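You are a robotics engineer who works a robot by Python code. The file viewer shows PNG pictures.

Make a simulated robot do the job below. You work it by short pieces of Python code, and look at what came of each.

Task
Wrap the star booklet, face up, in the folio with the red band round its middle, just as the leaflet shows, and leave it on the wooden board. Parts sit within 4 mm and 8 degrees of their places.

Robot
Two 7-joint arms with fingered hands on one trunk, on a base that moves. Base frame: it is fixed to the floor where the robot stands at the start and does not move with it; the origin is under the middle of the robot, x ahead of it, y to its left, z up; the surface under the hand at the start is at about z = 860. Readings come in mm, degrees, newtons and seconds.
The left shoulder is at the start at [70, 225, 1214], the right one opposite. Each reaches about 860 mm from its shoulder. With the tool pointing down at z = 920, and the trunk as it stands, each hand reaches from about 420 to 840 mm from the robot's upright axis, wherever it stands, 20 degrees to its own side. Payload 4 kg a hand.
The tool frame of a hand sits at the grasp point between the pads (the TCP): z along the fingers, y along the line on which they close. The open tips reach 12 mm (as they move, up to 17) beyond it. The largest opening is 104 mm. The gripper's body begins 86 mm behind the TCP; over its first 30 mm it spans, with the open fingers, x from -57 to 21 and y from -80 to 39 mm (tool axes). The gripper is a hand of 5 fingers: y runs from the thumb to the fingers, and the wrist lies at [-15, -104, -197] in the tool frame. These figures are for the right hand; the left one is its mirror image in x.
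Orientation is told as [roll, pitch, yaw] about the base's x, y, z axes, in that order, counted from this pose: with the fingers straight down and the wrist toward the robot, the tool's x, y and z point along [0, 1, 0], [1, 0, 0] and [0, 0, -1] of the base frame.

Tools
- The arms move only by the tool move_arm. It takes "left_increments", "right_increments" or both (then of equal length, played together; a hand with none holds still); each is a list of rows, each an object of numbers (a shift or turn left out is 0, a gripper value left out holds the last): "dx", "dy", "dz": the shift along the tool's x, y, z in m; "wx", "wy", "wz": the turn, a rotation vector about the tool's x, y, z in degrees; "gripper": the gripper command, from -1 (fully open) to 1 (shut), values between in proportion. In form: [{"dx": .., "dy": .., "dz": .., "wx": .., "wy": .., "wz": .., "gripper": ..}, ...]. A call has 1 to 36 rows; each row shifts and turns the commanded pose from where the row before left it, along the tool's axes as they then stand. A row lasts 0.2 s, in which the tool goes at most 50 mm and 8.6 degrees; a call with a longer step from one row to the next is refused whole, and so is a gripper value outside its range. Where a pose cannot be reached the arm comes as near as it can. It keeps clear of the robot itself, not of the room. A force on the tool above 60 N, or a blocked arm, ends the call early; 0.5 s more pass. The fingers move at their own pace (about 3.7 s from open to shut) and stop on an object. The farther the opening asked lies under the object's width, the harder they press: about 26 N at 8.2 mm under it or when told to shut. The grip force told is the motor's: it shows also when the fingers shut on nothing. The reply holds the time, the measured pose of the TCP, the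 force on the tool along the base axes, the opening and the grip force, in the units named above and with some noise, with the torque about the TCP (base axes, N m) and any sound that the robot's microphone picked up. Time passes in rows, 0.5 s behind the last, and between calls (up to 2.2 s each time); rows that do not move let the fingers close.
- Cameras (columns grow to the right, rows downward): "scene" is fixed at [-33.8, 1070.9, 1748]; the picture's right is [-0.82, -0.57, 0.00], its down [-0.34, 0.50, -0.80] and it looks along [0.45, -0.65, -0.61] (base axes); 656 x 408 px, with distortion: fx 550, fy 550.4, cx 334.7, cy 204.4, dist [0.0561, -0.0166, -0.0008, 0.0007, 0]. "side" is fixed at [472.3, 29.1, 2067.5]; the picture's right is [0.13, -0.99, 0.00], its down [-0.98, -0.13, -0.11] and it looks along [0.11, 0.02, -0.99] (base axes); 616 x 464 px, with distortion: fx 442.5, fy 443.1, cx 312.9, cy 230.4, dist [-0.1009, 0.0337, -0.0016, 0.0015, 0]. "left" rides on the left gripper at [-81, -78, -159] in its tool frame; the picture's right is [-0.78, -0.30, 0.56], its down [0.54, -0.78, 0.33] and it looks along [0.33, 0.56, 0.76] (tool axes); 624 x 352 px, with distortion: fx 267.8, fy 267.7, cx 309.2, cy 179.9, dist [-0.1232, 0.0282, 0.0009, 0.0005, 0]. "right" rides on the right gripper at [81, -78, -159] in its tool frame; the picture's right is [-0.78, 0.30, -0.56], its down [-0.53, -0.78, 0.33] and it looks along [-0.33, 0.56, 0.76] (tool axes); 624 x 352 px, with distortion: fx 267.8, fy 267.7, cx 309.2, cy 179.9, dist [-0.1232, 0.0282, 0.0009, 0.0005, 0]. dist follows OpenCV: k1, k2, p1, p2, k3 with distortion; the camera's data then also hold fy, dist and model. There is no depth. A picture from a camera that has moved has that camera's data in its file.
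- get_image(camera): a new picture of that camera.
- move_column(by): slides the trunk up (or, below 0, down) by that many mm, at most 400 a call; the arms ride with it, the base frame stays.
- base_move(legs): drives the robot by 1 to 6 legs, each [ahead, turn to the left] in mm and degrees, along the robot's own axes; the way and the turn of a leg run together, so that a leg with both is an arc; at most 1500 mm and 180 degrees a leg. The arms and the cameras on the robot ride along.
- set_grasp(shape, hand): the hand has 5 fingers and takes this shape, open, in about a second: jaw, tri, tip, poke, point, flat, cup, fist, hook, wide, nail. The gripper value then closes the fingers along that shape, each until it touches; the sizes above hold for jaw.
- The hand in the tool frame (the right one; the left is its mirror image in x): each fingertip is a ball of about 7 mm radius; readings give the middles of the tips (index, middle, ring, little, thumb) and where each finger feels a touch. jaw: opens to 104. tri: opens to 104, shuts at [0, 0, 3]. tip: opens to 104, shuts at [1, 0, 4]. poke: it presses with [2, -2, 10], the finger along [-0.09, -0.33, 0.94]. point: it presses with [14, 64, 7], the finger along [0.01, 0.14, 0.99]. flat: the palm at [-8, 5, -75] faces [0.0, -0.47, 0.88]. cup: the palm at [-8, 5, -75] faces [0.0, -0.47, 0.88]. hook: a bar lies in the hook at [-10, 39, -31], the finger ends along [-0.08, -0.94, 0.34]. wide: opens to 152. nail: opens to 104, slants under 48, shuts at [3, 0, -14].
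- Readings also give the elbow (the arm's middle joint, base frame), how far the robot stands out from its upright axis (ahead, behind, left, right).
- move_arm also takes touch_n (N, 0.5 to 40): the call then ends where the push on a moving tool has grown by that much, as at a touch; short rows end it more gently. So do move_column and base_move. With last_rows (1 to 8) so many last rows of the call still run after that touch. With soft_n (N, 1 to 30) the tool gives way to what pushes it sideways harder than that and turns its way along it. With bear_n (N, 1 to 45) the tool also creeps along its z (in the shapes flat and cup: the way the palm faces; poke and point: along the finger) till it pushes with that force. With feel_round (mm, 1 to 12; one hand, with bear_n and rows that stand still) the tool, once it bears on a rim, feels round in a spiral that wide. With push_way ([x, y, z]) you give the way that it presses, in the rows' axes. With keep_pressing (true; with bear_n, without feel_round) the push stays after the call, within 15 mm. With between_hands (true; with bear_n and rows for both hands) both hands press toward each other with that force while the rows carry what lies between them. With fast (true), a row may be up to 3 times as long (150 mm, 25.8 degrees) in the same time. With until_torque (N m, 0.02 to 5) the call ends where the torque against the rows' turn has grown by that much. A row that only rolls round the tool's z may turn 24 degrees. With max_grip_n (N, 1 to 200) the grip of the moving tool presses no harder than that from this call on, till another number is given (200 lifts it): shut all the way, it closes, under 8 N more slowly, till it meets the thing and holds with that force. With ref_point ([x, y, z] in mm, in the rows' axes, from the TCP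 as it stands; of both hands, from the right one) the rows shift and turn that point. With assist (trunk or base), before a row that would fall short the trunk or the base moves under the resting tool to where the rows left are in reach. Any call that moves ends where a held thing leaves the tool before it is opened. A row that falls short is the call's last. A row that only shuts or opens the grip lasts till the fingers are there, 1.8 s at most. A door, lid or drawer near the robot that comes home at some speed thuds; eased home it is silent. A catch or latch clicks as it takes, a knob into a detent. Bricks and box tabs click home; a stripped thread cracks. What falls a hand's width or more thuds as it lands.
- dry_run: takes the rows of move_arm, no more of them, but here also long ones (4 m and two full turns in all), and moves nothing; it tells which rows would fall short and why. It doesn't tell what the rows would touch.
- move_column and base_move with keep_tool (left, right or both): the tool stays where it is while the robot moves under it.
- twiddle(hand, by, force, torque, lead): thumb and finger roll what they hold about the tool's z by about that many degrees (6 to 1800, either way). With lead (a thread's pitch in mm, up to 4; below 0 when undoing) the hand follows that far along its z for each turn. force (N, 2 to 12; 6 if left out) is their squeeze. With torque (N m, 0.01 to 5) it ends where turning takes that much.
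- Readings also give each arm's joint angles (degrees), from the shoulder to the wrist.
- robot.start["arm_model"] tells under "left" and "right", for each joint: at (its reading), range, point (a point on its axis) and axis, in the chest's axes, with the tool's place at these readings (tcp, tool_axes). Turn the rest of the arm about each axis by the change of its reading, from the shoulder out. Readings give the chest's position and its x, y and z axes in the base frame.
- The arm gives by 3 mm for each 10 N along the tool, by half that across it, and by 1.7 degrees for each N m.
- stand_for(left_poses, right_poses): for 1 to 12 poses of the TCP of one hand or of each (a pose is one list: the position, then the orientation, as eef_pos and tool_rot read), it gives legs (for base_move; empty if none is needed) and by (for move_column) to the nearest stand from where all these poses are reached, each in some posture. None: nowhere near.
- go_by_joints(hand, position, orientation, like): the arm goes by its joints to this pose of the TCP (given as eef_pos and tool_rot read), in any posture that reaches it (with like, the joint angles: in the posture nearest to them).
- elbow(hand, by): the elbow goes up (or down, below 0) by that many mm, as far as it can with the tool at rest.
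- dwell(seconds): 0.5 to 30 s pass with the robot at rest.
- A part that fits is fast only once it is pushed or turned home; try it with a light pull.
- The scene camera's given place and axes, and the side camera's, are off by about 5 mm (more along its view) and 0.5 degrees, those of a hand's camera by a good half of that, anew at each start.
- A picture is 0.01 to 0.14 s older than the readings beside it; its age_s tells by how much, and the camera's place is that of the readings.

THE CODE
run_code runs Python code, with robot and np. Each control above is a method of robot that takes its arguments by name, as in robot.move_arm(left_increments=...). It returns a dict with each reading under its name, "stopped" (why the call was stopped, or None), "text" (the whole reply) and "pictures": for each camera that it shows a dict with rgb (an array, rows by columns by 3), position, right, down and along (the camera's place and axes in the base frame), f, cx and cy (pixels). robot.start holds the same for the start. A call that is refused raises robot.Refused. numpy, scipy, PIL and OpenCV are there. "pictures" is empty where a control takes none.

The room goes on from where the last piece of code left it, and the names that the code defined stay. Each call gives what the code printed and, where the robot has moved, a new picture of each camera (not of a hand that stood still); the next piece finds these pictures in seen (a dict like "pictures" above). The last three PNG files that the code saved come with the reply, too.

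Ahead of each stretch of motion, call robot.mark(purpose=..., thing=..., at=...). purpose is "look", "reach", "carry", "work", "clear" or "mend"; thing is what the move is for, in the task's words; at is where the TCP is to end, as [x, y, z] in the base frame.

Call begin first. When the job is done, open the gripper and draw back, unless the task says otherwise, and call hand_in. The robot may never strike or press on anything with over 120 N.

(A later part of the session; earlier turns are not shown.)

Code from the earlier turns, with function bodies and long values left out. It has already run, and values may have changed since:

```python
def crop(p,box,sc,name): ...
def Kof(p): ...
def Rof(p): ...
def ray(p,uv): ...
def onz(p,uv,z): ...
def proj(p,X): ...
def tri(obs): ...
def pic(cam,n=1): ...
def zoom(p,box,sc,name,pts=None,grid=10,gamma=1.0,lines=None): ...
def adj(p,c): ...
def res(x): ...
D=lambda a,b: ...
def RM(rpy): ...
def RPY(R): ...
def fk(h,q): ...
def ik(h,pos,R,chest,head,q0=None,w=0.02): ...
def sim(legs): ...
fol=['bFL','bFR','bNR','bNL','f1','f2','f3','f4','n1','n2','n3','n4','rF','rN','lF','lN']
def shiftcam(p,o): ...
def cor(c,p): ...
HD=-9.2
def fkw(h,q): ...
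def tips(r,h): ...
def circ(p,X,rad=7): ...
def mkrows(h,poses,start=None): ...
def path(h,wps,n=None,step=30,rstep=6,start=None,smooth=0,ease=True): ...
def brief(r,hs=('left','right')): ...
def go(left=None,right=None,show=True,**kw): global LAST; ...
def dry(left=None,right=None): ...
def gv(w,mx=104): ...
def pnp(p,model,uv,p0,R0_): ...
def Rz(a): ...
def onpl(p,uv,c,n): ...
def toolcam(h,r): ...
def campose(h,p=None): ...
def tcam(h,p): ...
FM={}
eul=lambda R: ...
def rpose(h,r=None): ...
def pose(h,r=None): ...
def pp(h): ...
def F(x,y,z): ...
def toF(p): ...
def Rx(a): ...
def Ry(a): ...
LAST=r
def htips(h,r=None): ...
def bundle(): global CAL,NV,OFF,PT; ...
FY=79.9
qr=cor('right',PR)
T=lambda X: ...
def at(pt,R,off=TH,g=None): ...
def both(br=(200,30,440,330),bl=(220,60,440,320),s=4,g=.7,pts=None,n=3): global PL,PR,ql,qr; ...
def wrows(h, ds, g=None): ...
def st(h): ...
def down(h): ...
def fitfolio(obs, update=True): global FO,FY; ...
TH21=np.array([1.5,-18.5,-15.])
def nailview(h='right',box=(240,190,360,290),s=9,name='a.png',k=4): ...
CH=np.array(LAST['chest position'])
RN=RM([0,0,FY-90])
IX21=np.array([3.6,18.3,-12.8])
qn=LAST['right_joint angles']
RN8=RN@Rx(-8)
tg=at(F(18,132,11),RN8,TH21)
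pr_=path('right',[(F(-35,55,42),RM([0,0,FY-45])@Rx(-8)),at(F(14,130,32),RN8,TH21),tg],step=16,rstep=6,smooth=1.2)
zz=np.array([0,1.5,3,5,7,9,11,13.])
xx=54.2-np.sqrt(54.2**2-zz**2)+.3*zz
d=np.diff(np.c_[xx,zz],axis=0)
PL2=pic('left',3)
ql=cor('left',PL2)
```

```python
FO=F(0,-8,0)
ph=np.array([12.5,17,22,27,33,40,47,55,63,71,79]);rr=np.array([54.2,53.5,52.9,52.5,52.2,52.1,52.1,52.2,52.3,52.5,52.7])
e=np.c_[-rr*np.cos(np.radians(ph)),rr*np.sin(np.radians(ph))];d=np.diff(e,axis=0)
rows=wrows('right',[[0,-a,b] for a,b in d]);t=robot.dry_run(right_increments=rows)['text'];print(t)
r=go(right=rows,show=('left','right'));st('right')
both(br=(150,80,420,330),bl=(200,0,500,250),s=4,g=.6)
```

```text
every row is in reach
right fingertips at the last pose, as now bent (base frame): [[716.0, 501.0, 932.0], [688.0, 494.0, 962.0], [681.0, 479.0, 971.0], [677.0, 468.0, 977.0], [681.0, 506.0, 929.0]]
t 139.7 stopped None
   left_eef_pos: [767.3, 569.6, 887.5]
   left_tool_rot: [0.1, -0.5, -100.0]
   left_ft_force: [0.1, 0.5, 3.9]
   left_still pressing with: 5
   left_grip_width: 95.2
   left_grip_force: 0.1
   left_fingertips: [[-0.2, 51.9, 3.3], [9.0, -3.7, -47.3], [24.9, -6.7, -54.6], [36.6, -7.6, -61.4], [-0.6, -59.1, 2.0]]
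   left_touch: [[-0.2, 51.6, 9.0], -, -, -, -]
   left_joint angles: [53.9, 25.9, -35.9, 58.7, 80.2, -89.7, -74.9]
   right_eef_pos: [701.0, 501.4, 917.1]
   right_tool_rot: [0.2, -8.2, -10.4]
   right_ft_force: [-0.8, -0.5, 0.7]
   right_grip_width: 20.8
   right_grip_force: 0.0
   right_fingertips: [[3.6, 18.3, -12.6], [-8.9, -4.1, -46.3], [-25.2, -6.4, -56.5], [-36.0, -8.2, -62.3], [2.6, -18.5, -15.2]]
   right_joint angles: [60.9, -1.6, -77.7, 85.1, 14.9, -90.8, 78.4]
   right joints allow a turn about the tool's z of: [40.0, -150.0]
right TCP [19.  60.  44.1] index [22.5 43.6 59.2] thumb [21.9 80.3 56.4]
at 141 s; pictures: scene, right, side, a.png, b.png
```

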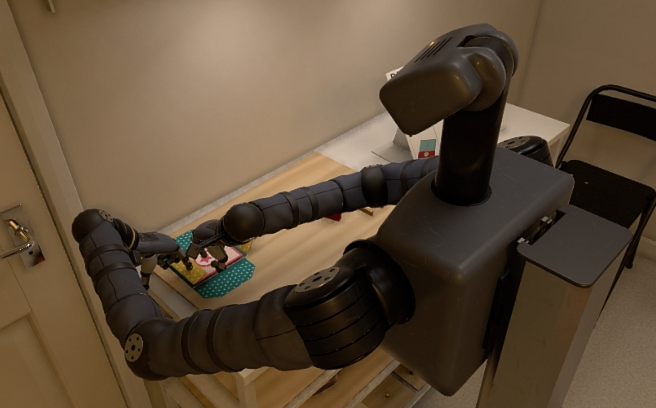

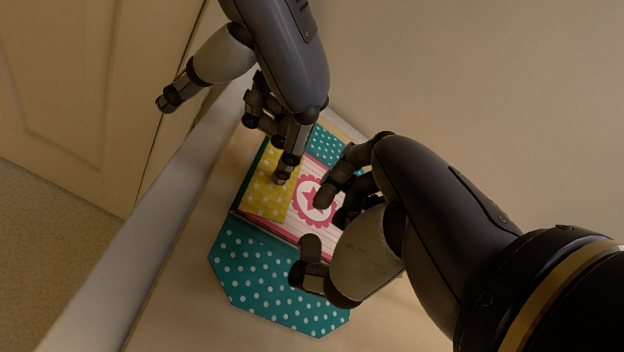

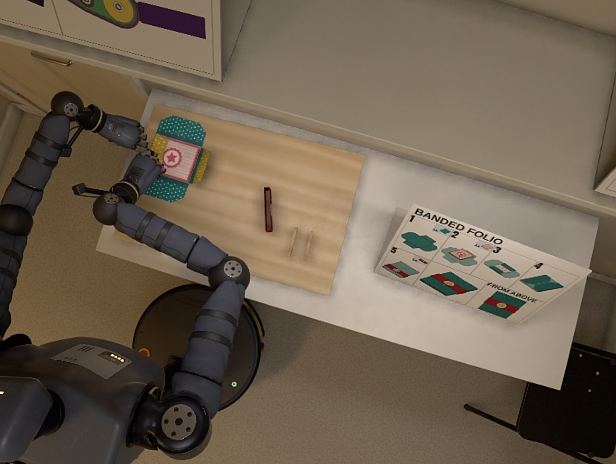

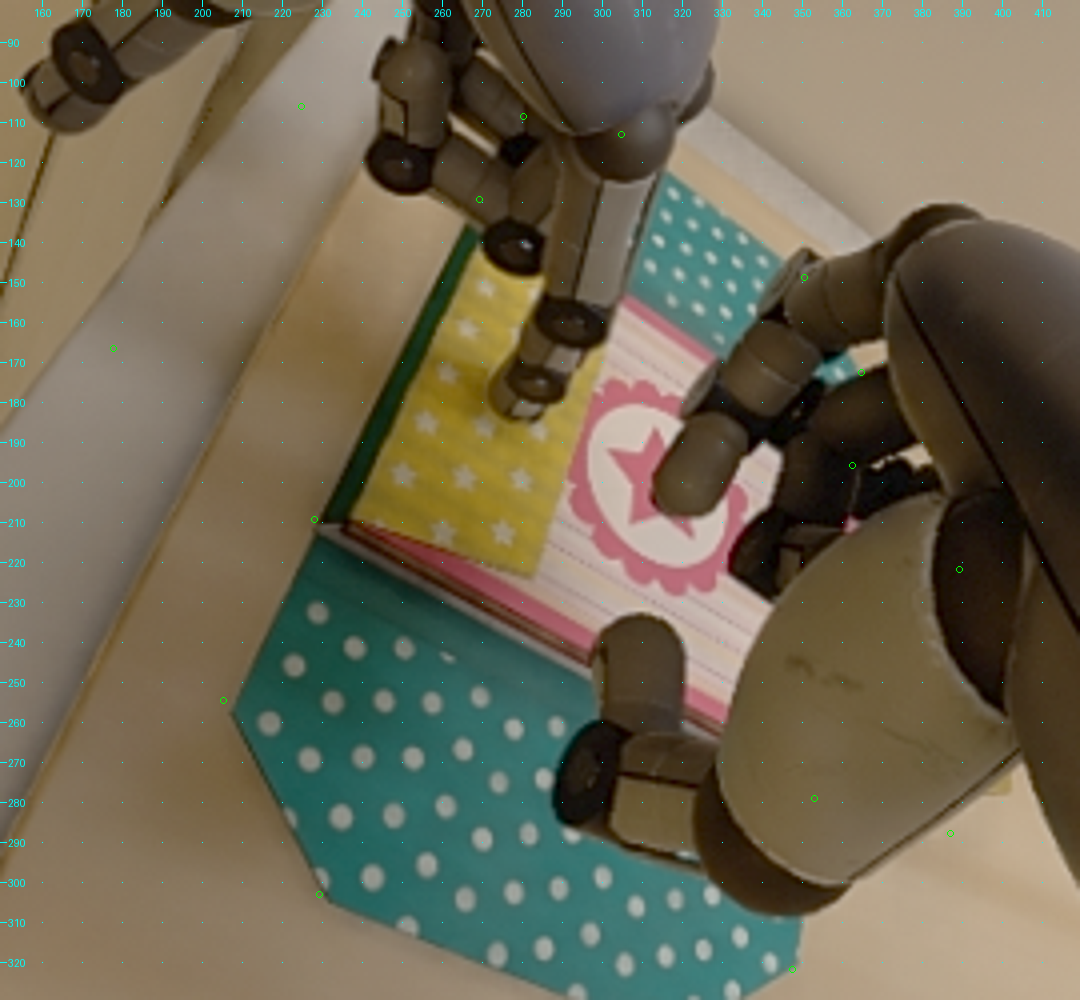

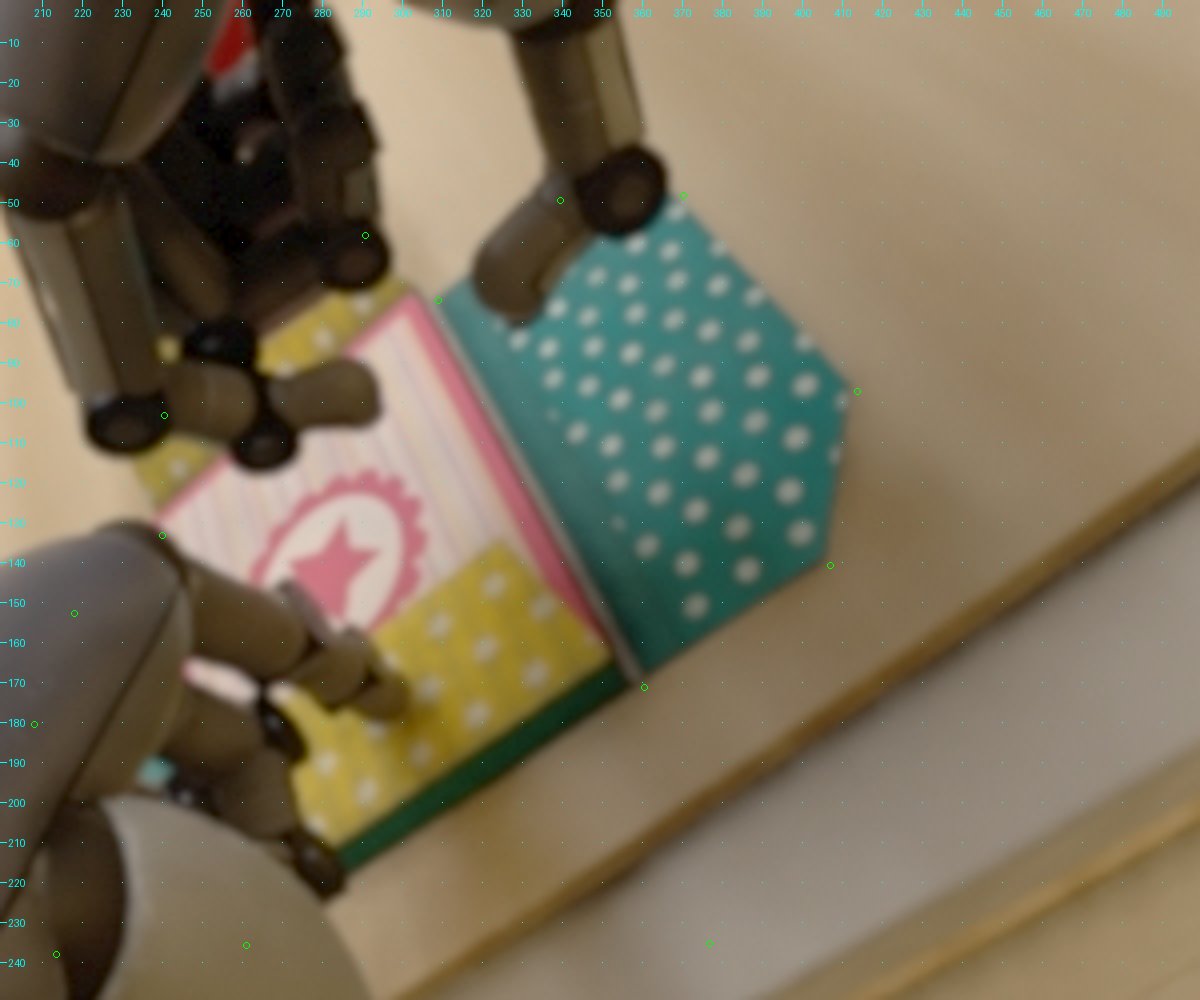

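```python
fitfolio([(qr,'bNL',(228.7,211.7)),(qr,'n1',(207,258)),(qr,'n2',(232,305)),(ql,'n1',(405.5,138.7)),(ql,'n2',(412,96)),(ql,'bNL',(360,170))])
RL=RM([0,0,FY-180]);RN=RM([0,0,FY-90]);RN8=RN@Rx(-8);RL20=RL@Rx(-20)
tip=toF(htips('left')[0]);print(tip)
robot.mark(purpose='mend',thing='near long flap of the folio',at=at(F(25,130,8),RN8,TH21)[0].tolist())
IXL=np.array([0,52.,3.3])
pl_=[at(F(tip[0]+1*s,tip[1],tip[2]+1.5*min(1,3*s)),RL@Rx(-20*s),IXL) for s in np.linspace(0,1,9)[1:]]
pr_=path('right',[at(F(24,124,30),RN8,TH21),at(F(25,130,10),RN8,TH21)],n=8,smooth=.5)
r=go(left=pl_,right=pr_);st('left');st('right')
r=go(left=[dict(dx=0.)]*4,bear_n=5,keep_pressing=True,push_way=down('left'));st('left')
both(br=(150,0,420,300),bl=(200,0,500,250),s=4,g=.6)
```

```text
folio [757.1 469.5  80.6 869. ] moved [-0.9 -0.6] 0.95 res 0.97
[47.   7.2 15.4]
t 145.6 stopped None
   left_eef_pos: [764.3, 568.6, 870.3]
   left_tool_rot: [0.0, -20.1, -99.5]
   left_ft_force: [0.9, 1.6, 1.7]
   left_grip_width: 92.1
   left_grip_force: 0.1
   left_fingertips: [[-0.2, 51.9, 3.3], [9.0, -3.7, -47.3], [24.9, -6.7, -54.6], [36.6, -7.6, -61.4], [-0.6, -59.1, 2.0]]
   left_touch: [[-0.2, 50.7, 9.4], -, -, -, -]
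   left_joint angles: [50.0, 24.4, -26.5, 46.8, 92.4, -90.0, -89.1]
   right_eef_pos: [652.5, 513.0, 871.0]
   right_tool_rot: [0.0, -8.0, -9.4]
   right_ft_force: [-0.1, 0.5, 0.3]
   right_grip_width: 20.8
   right_grip_force: 0.0
   right_fingertips: [[3.6, 18.3, -12.6], [-8.9, -4.1, -46.3], [-25.2, -6.4, -56.5], [-36.0, -8.2, -62.3], [2.6, -18.5, -15.2]]
   right_joint angles: [55.5, -0.7, -83.2, 90.3, 10.4, -92.3, 83.7]
   left joints allow a turn about the tool's z of: [20.0, -240.0]
   right joints allow a turn about the tool's z of: [40.0, -170.0]
left TCP [98.3  8.5  0.9] index [48.2  8.7 15.2] thumb [152.9   9.1 -21.1]
  touch [array([47. ,  8.7,  9.1]), None, None, None, None]
right TCP [ 25.2 109.7  -1.8] index [28.6 93.2 13.3] thumb [ 27.8 130.   10.9]
t 147.7 stopped None
   left_eef_pos: [764.3, 568.0, 868.4]
   left_tool_rot: [0.1, -20.1, -99.5]
   left_ft_force: [0.5, 0.7, 3.2]
   left_mean force: [-0.29, 0.87, 3.25]
   left_still pressing with: 5
   left_grip_width: 91.8
   left_grip_force: 0.1
   left_fingertips: [[-0.2, 51.9, 3.3], [9.0, -3.7, -47.3], [24.9, -6.7, -54.6], [36.6, -7.6, -61.4], [-0.6, -59.1, 2.0]]
   left_touch: [[0.5, 51.3, 8.9], -, -, -, -]
   left_joint angles: [50.1, 24.3, -26.5, 46.4, 92.4, -90.0, -89.4]
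   left joints allow a turn about the tool's z of: [20.0, -240.0]
left TCP [97.5 10.   1. ] index [47.6 10.4 15.9] thumb [152.2  10.2 -21.3]
  touch [array([45.1,  9.1,  8.9]), None, None, None, None]
at 149 s; pictures: scene, right, left, side, a.png, b.png
```

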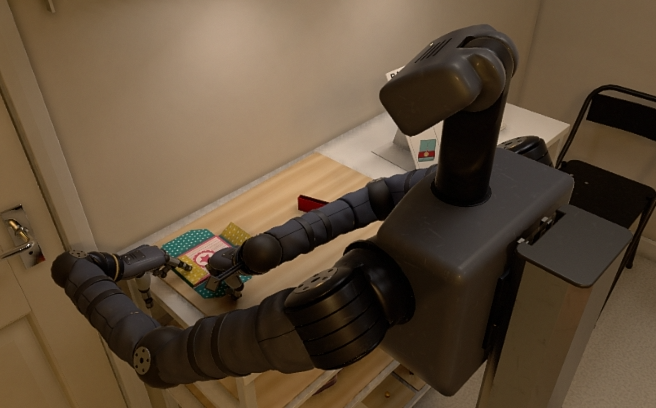

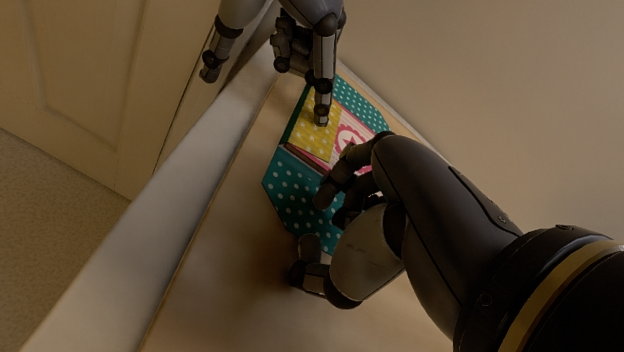

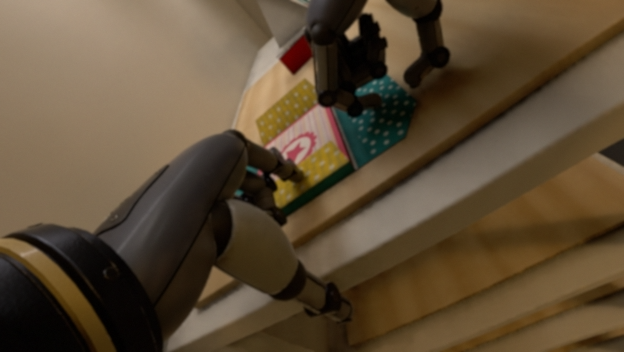

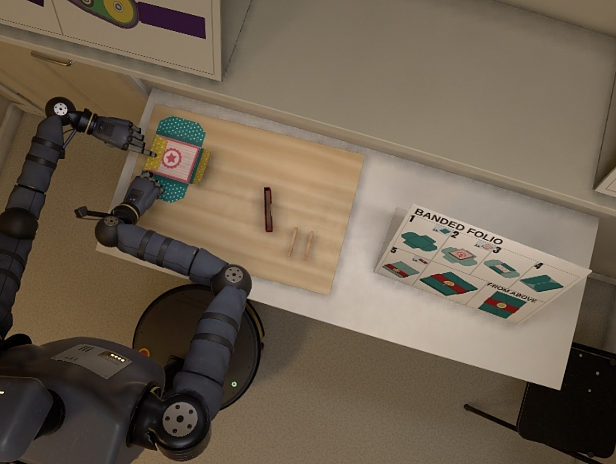

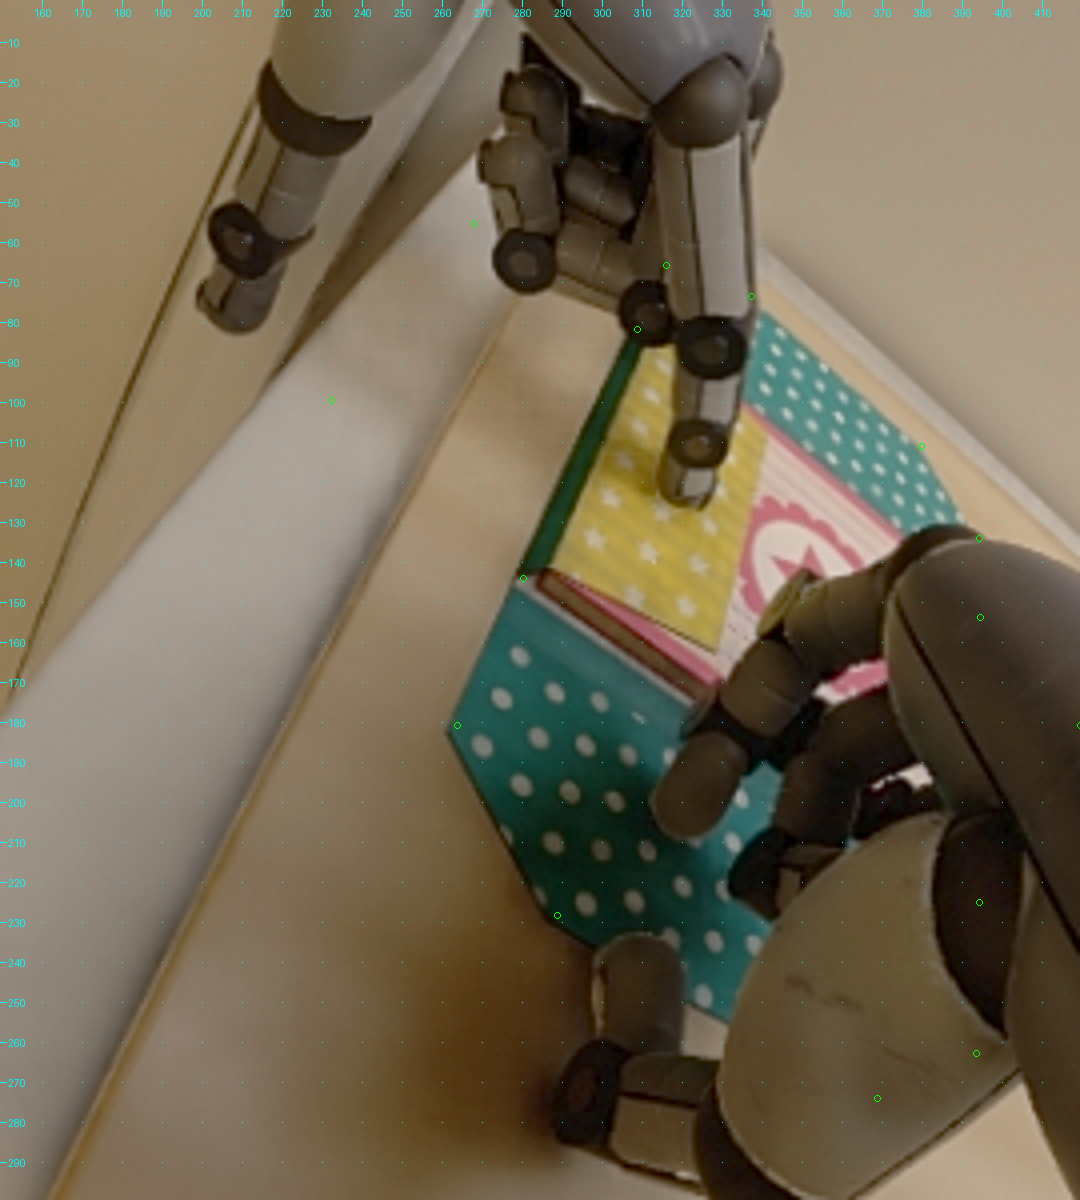

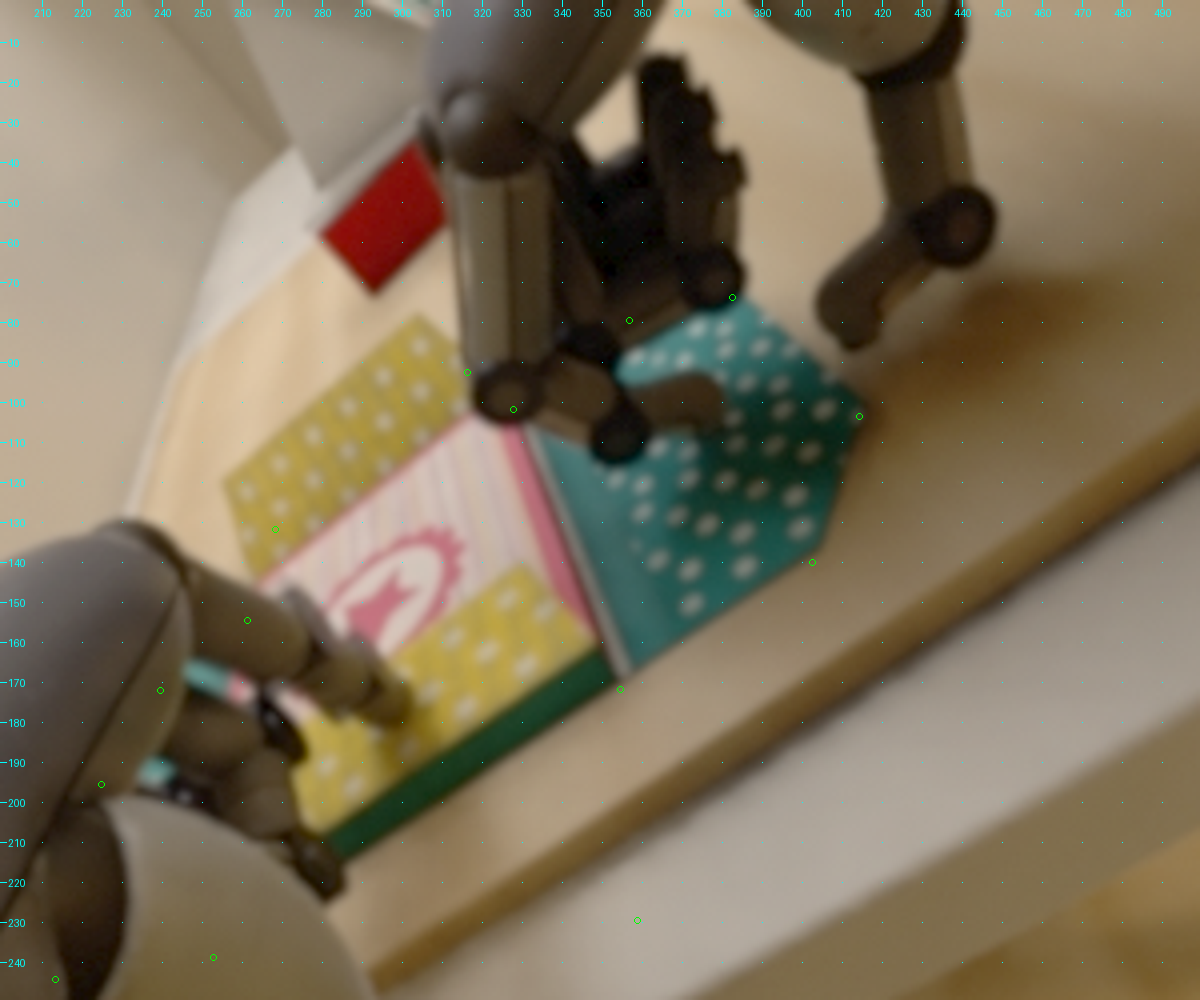

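```python
def way(h,d): 
    d=np.array(d,float);return (pose(h)[1].T@Rz(FY)@(d/np.linalg.norm(d))).tolist()
robot.mark(purpose='work',thing='near long flap of the folio',at=at(F(25,78,60),RN8,TH21)[0].tolist())
r=go(right=wrows('right',[[0,0,-3],[0,0,-.5],[0,-1,0],[0,-1.5,0],[0,-1.5,0],[0,-1.2,0],[0,-1,0]]),bear_n=3,push_way=down('right'),show=('left','right'));st('right')
zz=np.array([0,1.5,3,5,7,9,11,13.,15.5,18,21]);xx=54.2-np.sqrt(54.2**2-zz**2)+.12*zz
d=np.diff(np.c_[xx,zz],axis=0)
r=go(right=wrows('right',[[0,-a,b] for a,b in d]),bear_n=4,push_way=way('right',[0,-1,0]),show=('left','right'));st('right')
both(br=(150,40,420,320),bl=(200,0,500,250),s=4,g=.6)
```

```text
t 151.5 stopped None
   left_eef_pos: [763.7, 566.8, 868.5]
   left_tool_rot: [0.2, -20.2, -99.5]
   left_ft_force: [-1.0, -0.8, 5.1]
   left_still pressing with: 5
   left_grip_width: 92.1
   left_grip_force: 0.1
   left_fingertips: [[0.6, 51.1, 4.2], [9.0, -3.7, -47.3], [24.9, -6.7, -54.6], [36.6, -7.6, -61.4], [-0.6, -59.1, 2.0]]
   left_touch: [[0.0, 49.5, 8.8], -, -, -, -]
   left_joint angles: [50.2, 24.1, -26.5, 46.0, 92.4, -90.0, -89.7]
   right_eef_pos: [656.0, 512.4, 864.7]
   right_tool_rot: [0.2, -8.0, -9.2]
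   right_ft_force: [-3.0, -0.7, 5.0]
   right_grip_width: 21.3
   right_grip_force: 0.0
   right_fingertips: [[3.6, 18.3, -12.6], [-8.9, -4.1, -46.3], [-25.2, -6.4, -56.5], [-36.0, -8.2, -62.3], [1.5, -18.6, -15.4]]
   right_touch: [-, -, -, -, [0.0, -17.8, -6.7]]
   right_joint angles: [55.2, -0.9, -83.1, 88.7, 10.2, -90.8, 83.3]
   right joints allow a turn about the tool's z of: [40.0, -160.0]
right TCP [ 26.  105.9  -5.4] index [29.5 89.5  9.6] thumb [ 27.2 126.4   7.3]
  touch [None, None, None, None, array([ 25.7, 124.4,  -1.2])]
t 155.0 stopped None
   left_eef_pos: [766.5, 566.6, 868.3]
   left_tool_rot: [0.2, -20.3, -99.4]
   left_ft_force: [3.5, 0.6, 4.5]
   left_still pressing with: 5
   left_grip_width: 92.2
   left_grip_force: 0.0
   left_fingertips: [[-0.6, 52.1, 4.4], [9.0, -3.7, -47.3], [24.9, -6.7, -54.6], [36.6, -7.6, -61.4], [-0.6, -59.1, 2.0]]
   left_touch: [[0.4, 49.9, 9.0], -, -, -, -]
   left_joint angles: [50.1, 24.1, -26.4, 46.1, 92.4, -89.8, -89.6]
   right_eef_pos: [660.5, 510.6, 882.5]
   right_tool_rot: [0.1, -8.0, -9.2]
   right_ft_force: [-4.0, 0.1, 1.2]
   right_grip_width: 21.0
   right_grip_force: 0.0
   right_fingertips: [[3.6, 18.3, -12.6], [-8.9, -4.1, -46.3], [-25.2, -6.4, -56.5], [-36.0, -8.2, -62.3], [1.5, -18.6, -15.4]]
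   right_touch: [-, -, -, -, [-0.6, -12.2, -7.3]]
   right_joint angles: [56.6, -0.9, -81.4, 89.8, 11.5, -92.5, 81.8]
   right joints allow a turn about the tool's z of: [40.0, -160.0]
right TCP [ 24.3 101.   12. ] index [28.  84.6 27. ] thumb [ 25.8 121.6  24.8]
  touch [None, None, None, None, array([ 23.8, 114. ,  17.5])]
at 156 s; pictures: scene, right, side, a.png, b.png
```

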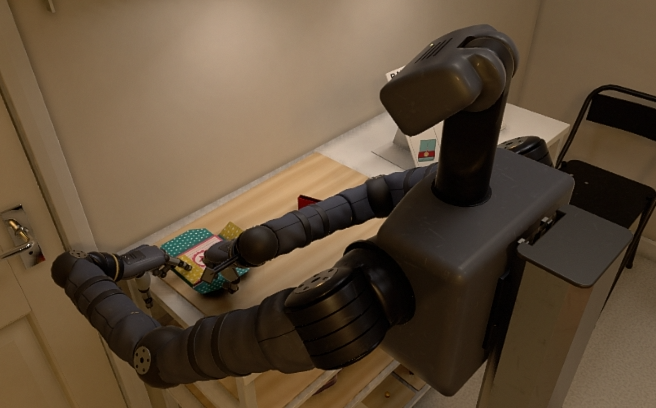

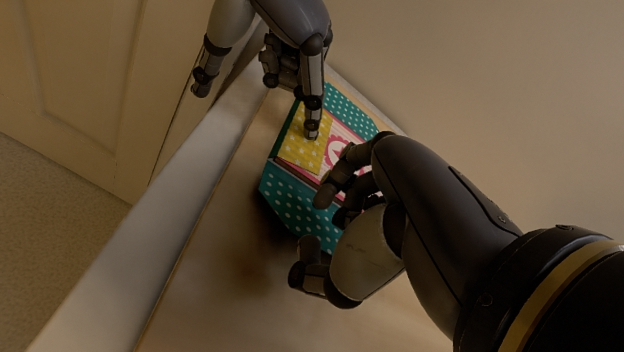

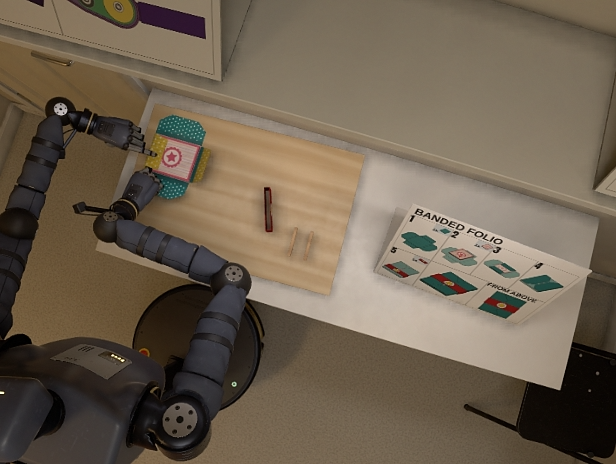

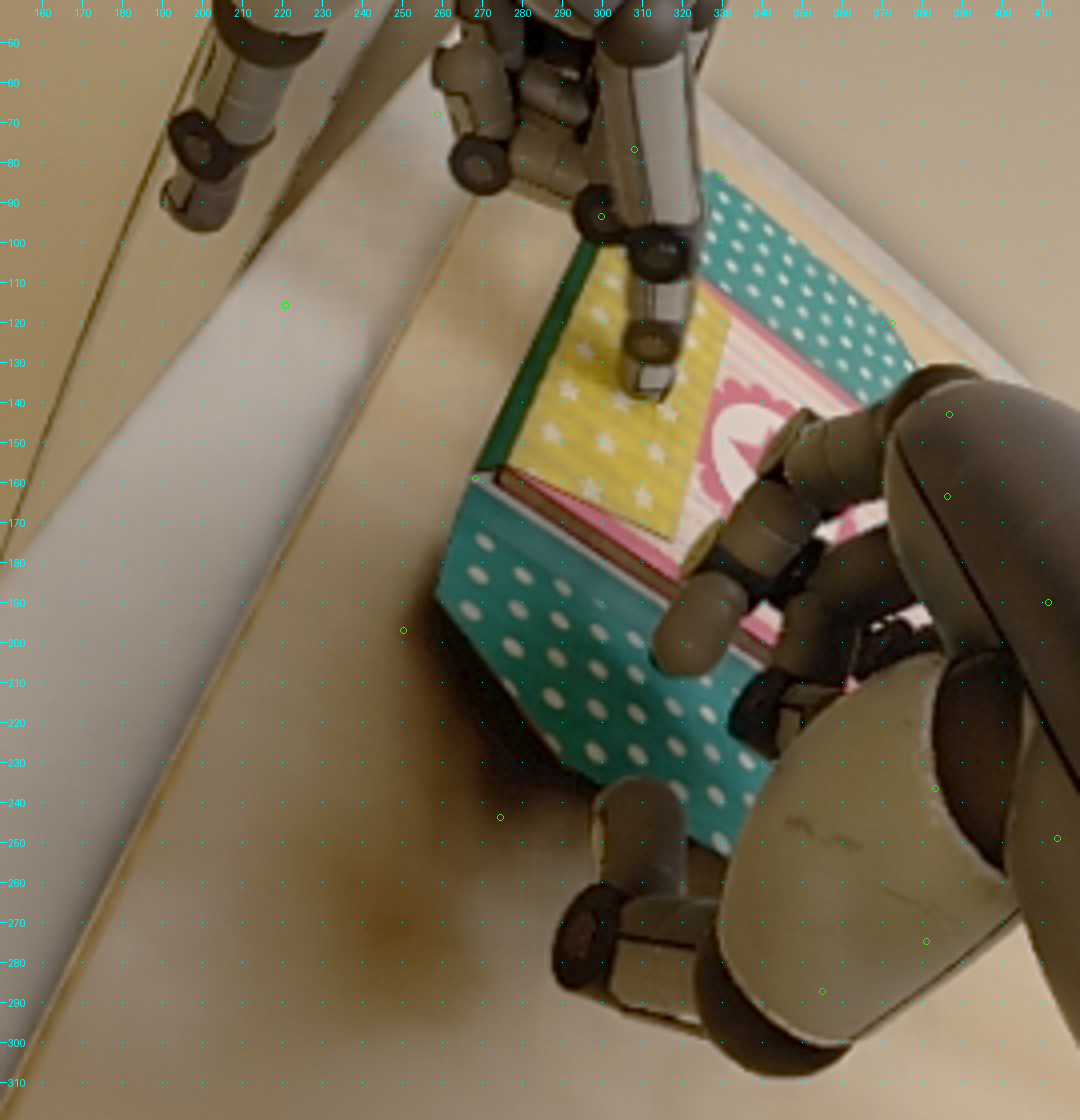

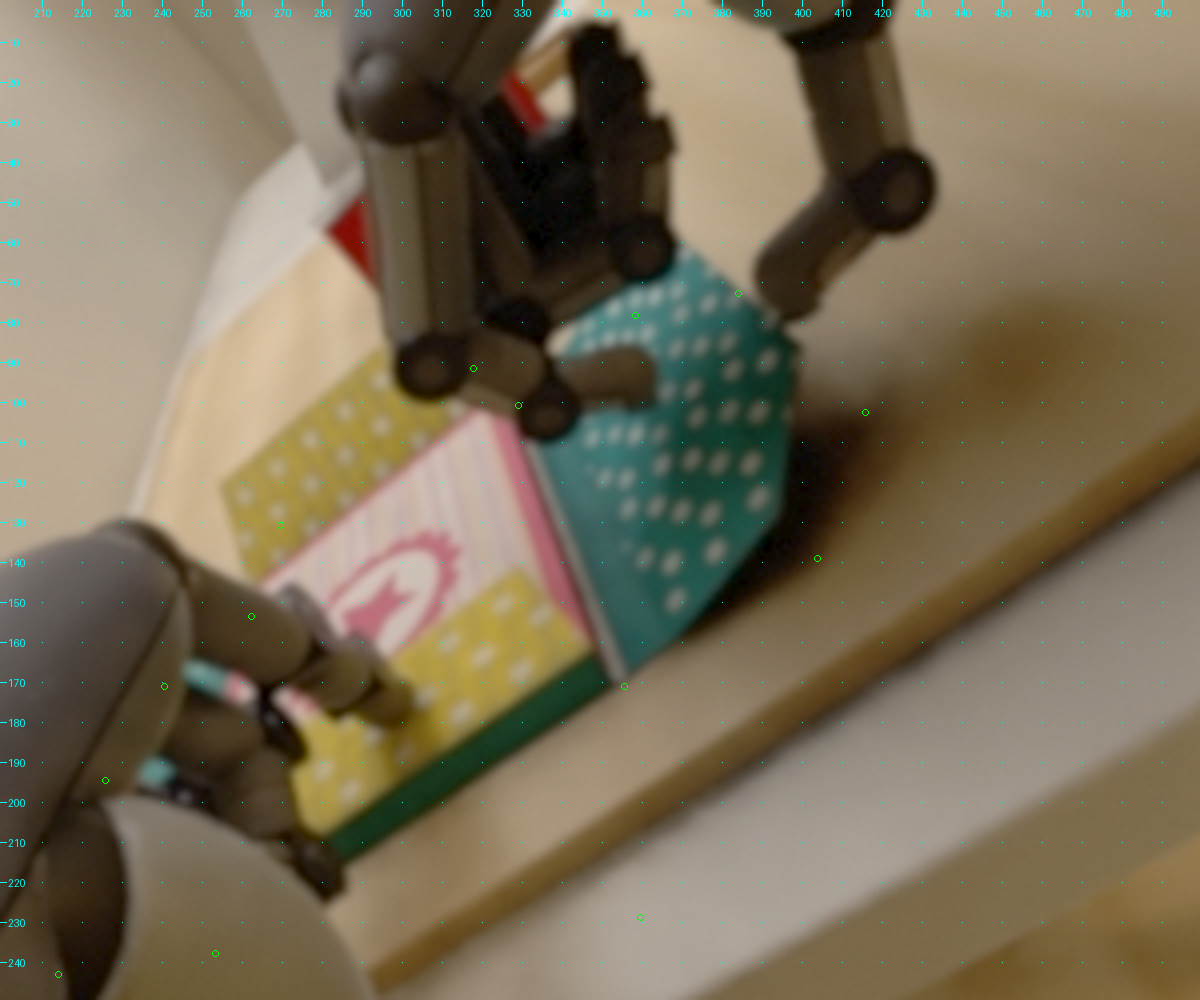

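```python
def arcrows(h,p0,p1,n,sgn,r0=54.2,dr=-.5):
    ph=np.radians(np.linspace(p0,p1,n+1));rr=np.linspace(r0,r0+dr,n+1)
    d=np.diff(np.c_[rr*np.cos(ph),rr*np.sin(ph)],axis=0);m=np.radians((p0+p1)/2)
    return wrows(h,[[0,sgn*a,b] for a,b in d]),way(h,[0,-sgn*np.cos(m),-np.sin(m)])
rows,pw=arcrows('right',19,55,9,1)
r=go(right=rows,bear_n=4,push_way=pw,show=('left','right'));st('right')
both(br=(150,60,420,340),bl=(200,0,500,250),s=4,g=.6)
```

```text
t 160.8 stopped None
   left_eef_pos: [766.7, 566.3, 868.8]
   left_tool_rot: [0.1, -20.3, -99.4]
   left_ft_force: [2.6, -0.7, 5.7]
   left_still pressing with: 5
   left_grip_width: 91.3
   left_grip_force: 0.1
   left_fingertips: [[-0.8, 50.7, 3.8], [9.0, -3.7, -47.3], [24.9, -6.7, -54.6], [36.6, -7.6, -61.4], [-0.6, -59.1, 2.0]]
   left_touch: [[-0.9, 48.7, 8.2], -, -, -, -]
   left_joint angles: [50.1, 24.2, -26.4, 46.3, 92.4, -89.8, -89.4]
   right_eef_pos: [684.3, 505.9, 910.5]
   right_tool_rot: [0.1, -8.1, -9.2]
   right_ft_force: [-0.9, 0.6, 0.5]
   right_grip_width: 20.7
   right_grip_force: 0.0
   right_fingertips: [[3.6, 18.3, -12.6], [-8.9, -4.1, -46.3], [-25.2, -6.4, -56.5], [-36.0, -8.2, -62.3], [3.0, -18.4, -15.3]]
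   right_touch: [-, -, -, -, [0.0, -11.7, -6.8]]
   right_joint angles: [59.4, -1.5, -78.2, 87.9, 13.8, -92.5, 78.6]
   right joints allow a turn about the tool's z of: [40.0, -150.0]
right TCP [25.6 79.9 39.1] index [29.3 63.6 54. ] thumb [ 28.7 100.4  51.5]
  touch [None, None, None, None, array([25.7, 92.7, 44. ])]
at 162 s; pictures: scene, right, side, a.png, b.png
```

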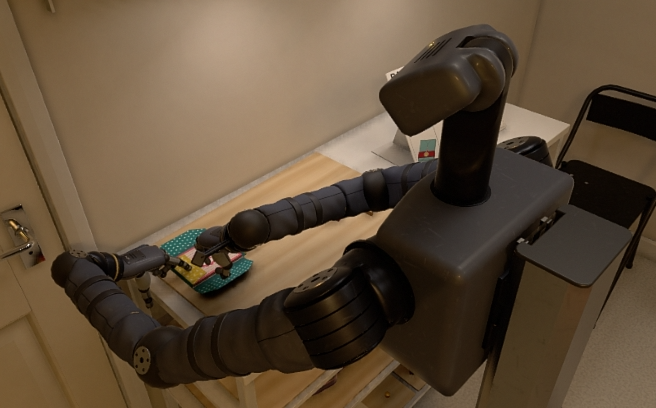

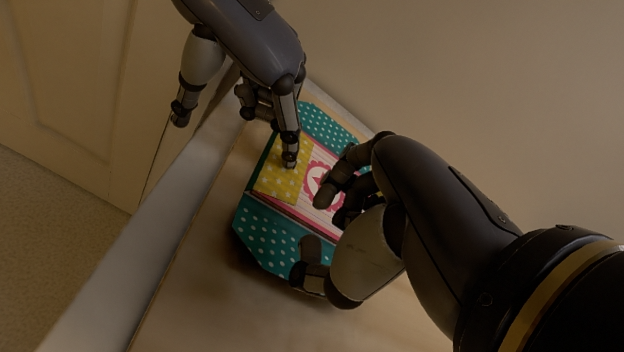

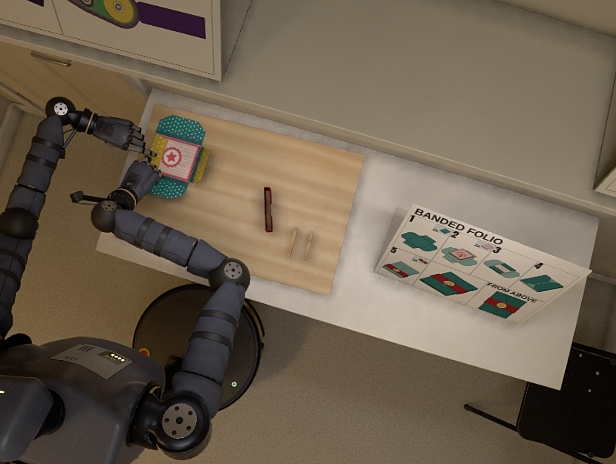

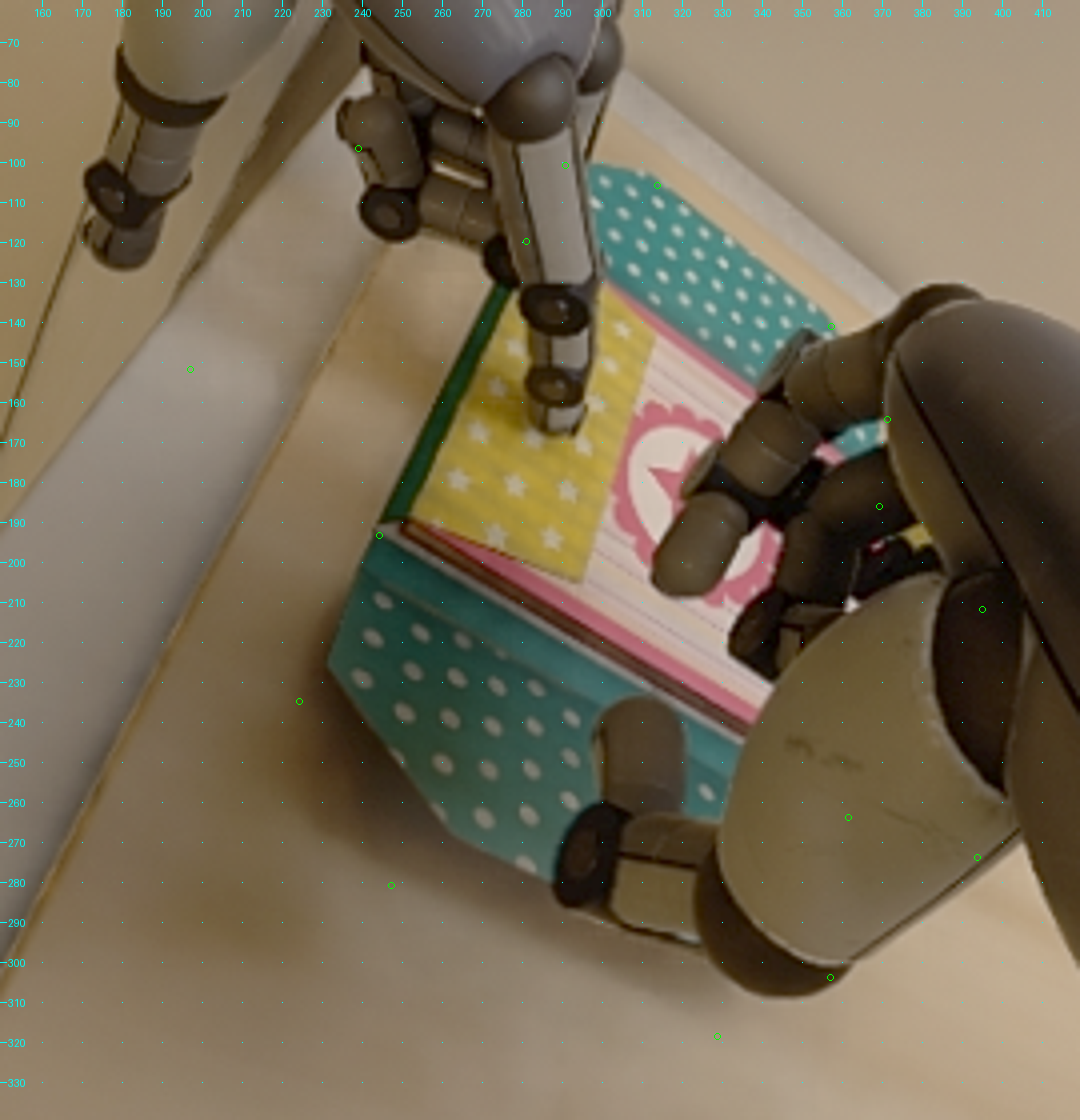

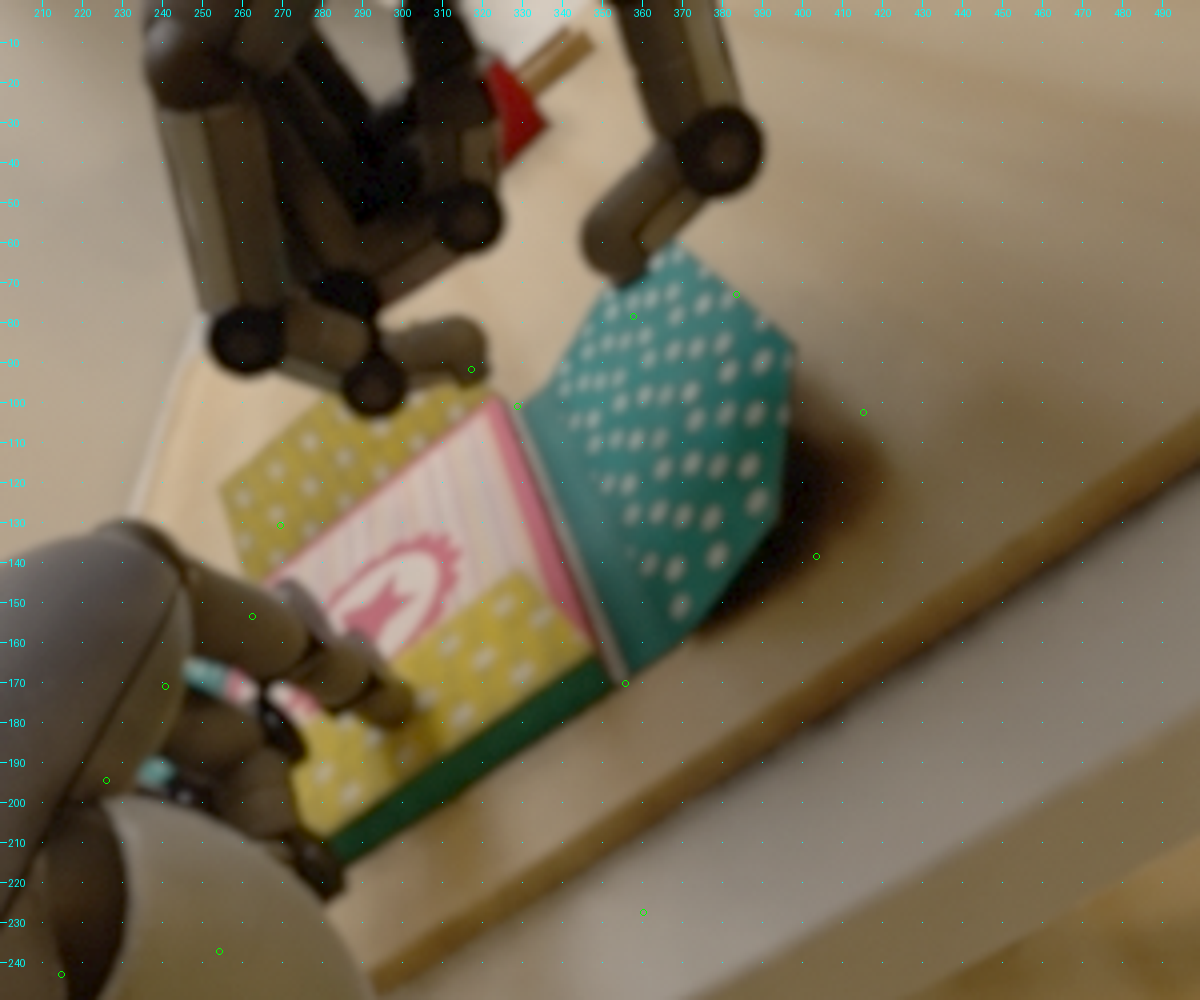

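```python
print('near tip',toF(tri([(qr,(262.5,268)),(ql,(399,85.5))])[0]))
RF5=RN@Rx(5)
pl_=path('left',[(pose('left')[0]+Rz(FY)@[0,70,0],pose('left')[1])],n=14)
tg=at(F(14,70-134,26),RF5,IX21)
pr_=path('right',[(F(2,55,44),RN8),(F(2,0,40),RN),tg],n=14,smooth=.5)
dry(left=pl_,right=pr_)
robot.mark(purpose='work',thing='folio, drawn nearer',at=pl_[-1][0].tolist())
r=go(left=pl_,right=pr_);FO=F(0,70,0);st('left');st('right')
both(br=(60,20,420,340),bl=(150,0,450,250),s=3.5,g=.6)
```

```text
near tip [ 41.  114.5  21.6]
every row is in reach
left fingertips at the last pose, as now bent (base frame): [[688.0, 531.0, 880.0], [708.0, 597.0, 910.0], [725.0, 600.0, 916.0], [737.0, 601.0, 922.0], [705.0, 634.0, 845.0]]
right fingertips at the last pose, as now bent (base frame): [[822.0, 473.0, 897.0], [801.0, 464.0, 933.0], [796.0, 449.0, 942.0], [794.0, 438.0, 948.0], [786.0, 478.0, 902.0]]
t 168.8 stopped None
   left_eef_pos: [698.9, 578.6, 870.7]
   left_tool_rot: [0.2, -20.3, -99.4]
   left_ft_force: [2.2, 0.3, 6.4]
   left_grip_width: 92.7
   left_grip_force: 0.1
   left_fingertips: [[-0.4, 50.2, 5.0], [9.0, -3.7, -47.3], [24.9, -6.7, -54.6], [36.6, -7.6, -61.4], [-0.6, -59.1, 2.0]]
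   left_touch: [[-0.4, 48.1, 9.3], -, -, -, -]
   left_joint angles: [34.9, 32.1, -22.3, 72.3, 95.2, -87.2, -79.0]
   right_eef_pos: [802.6, 473.4, 885.7]
   right_tool_rot: [-0.4, 4.7, -9.3]
   right_ft_force: [0.1, 1.2, 0.2]
   right_grip_width: 20.6
   right_grip_force: 0.1
   right_fingertips: [[3.6, 18.3, -12.6], [-8.9, -4.1, -46.3], [-25.2, -6.4, -56.5], [-36.0, -8.2, -62.3], [2.1, -18.0, -15.0]]
   right_joint angles: [72.9, -10.4, -81.8, 44.3, 42.2, -68.3, 60.6]
   left joints allow a turn about the tool's z of: [100.0, -160.0]
   right joints allow a turn about the tool's z of: [20.0, -60.0]
left TCP [97.   7.3  1. ] index [48.2  7.7 13.7] thumb [151.9   7.9 -21.6]
  touch [array([48.9,  7.8,  8.4]), None, None, None, None]
right TCP [  10.  -113.8   14.3] index [  13.7 -133.    25.4] thumb [ 12.4 -96.9  30.9]
at 171 s; pictures: scene, right, left, side, a.png, b.png
```

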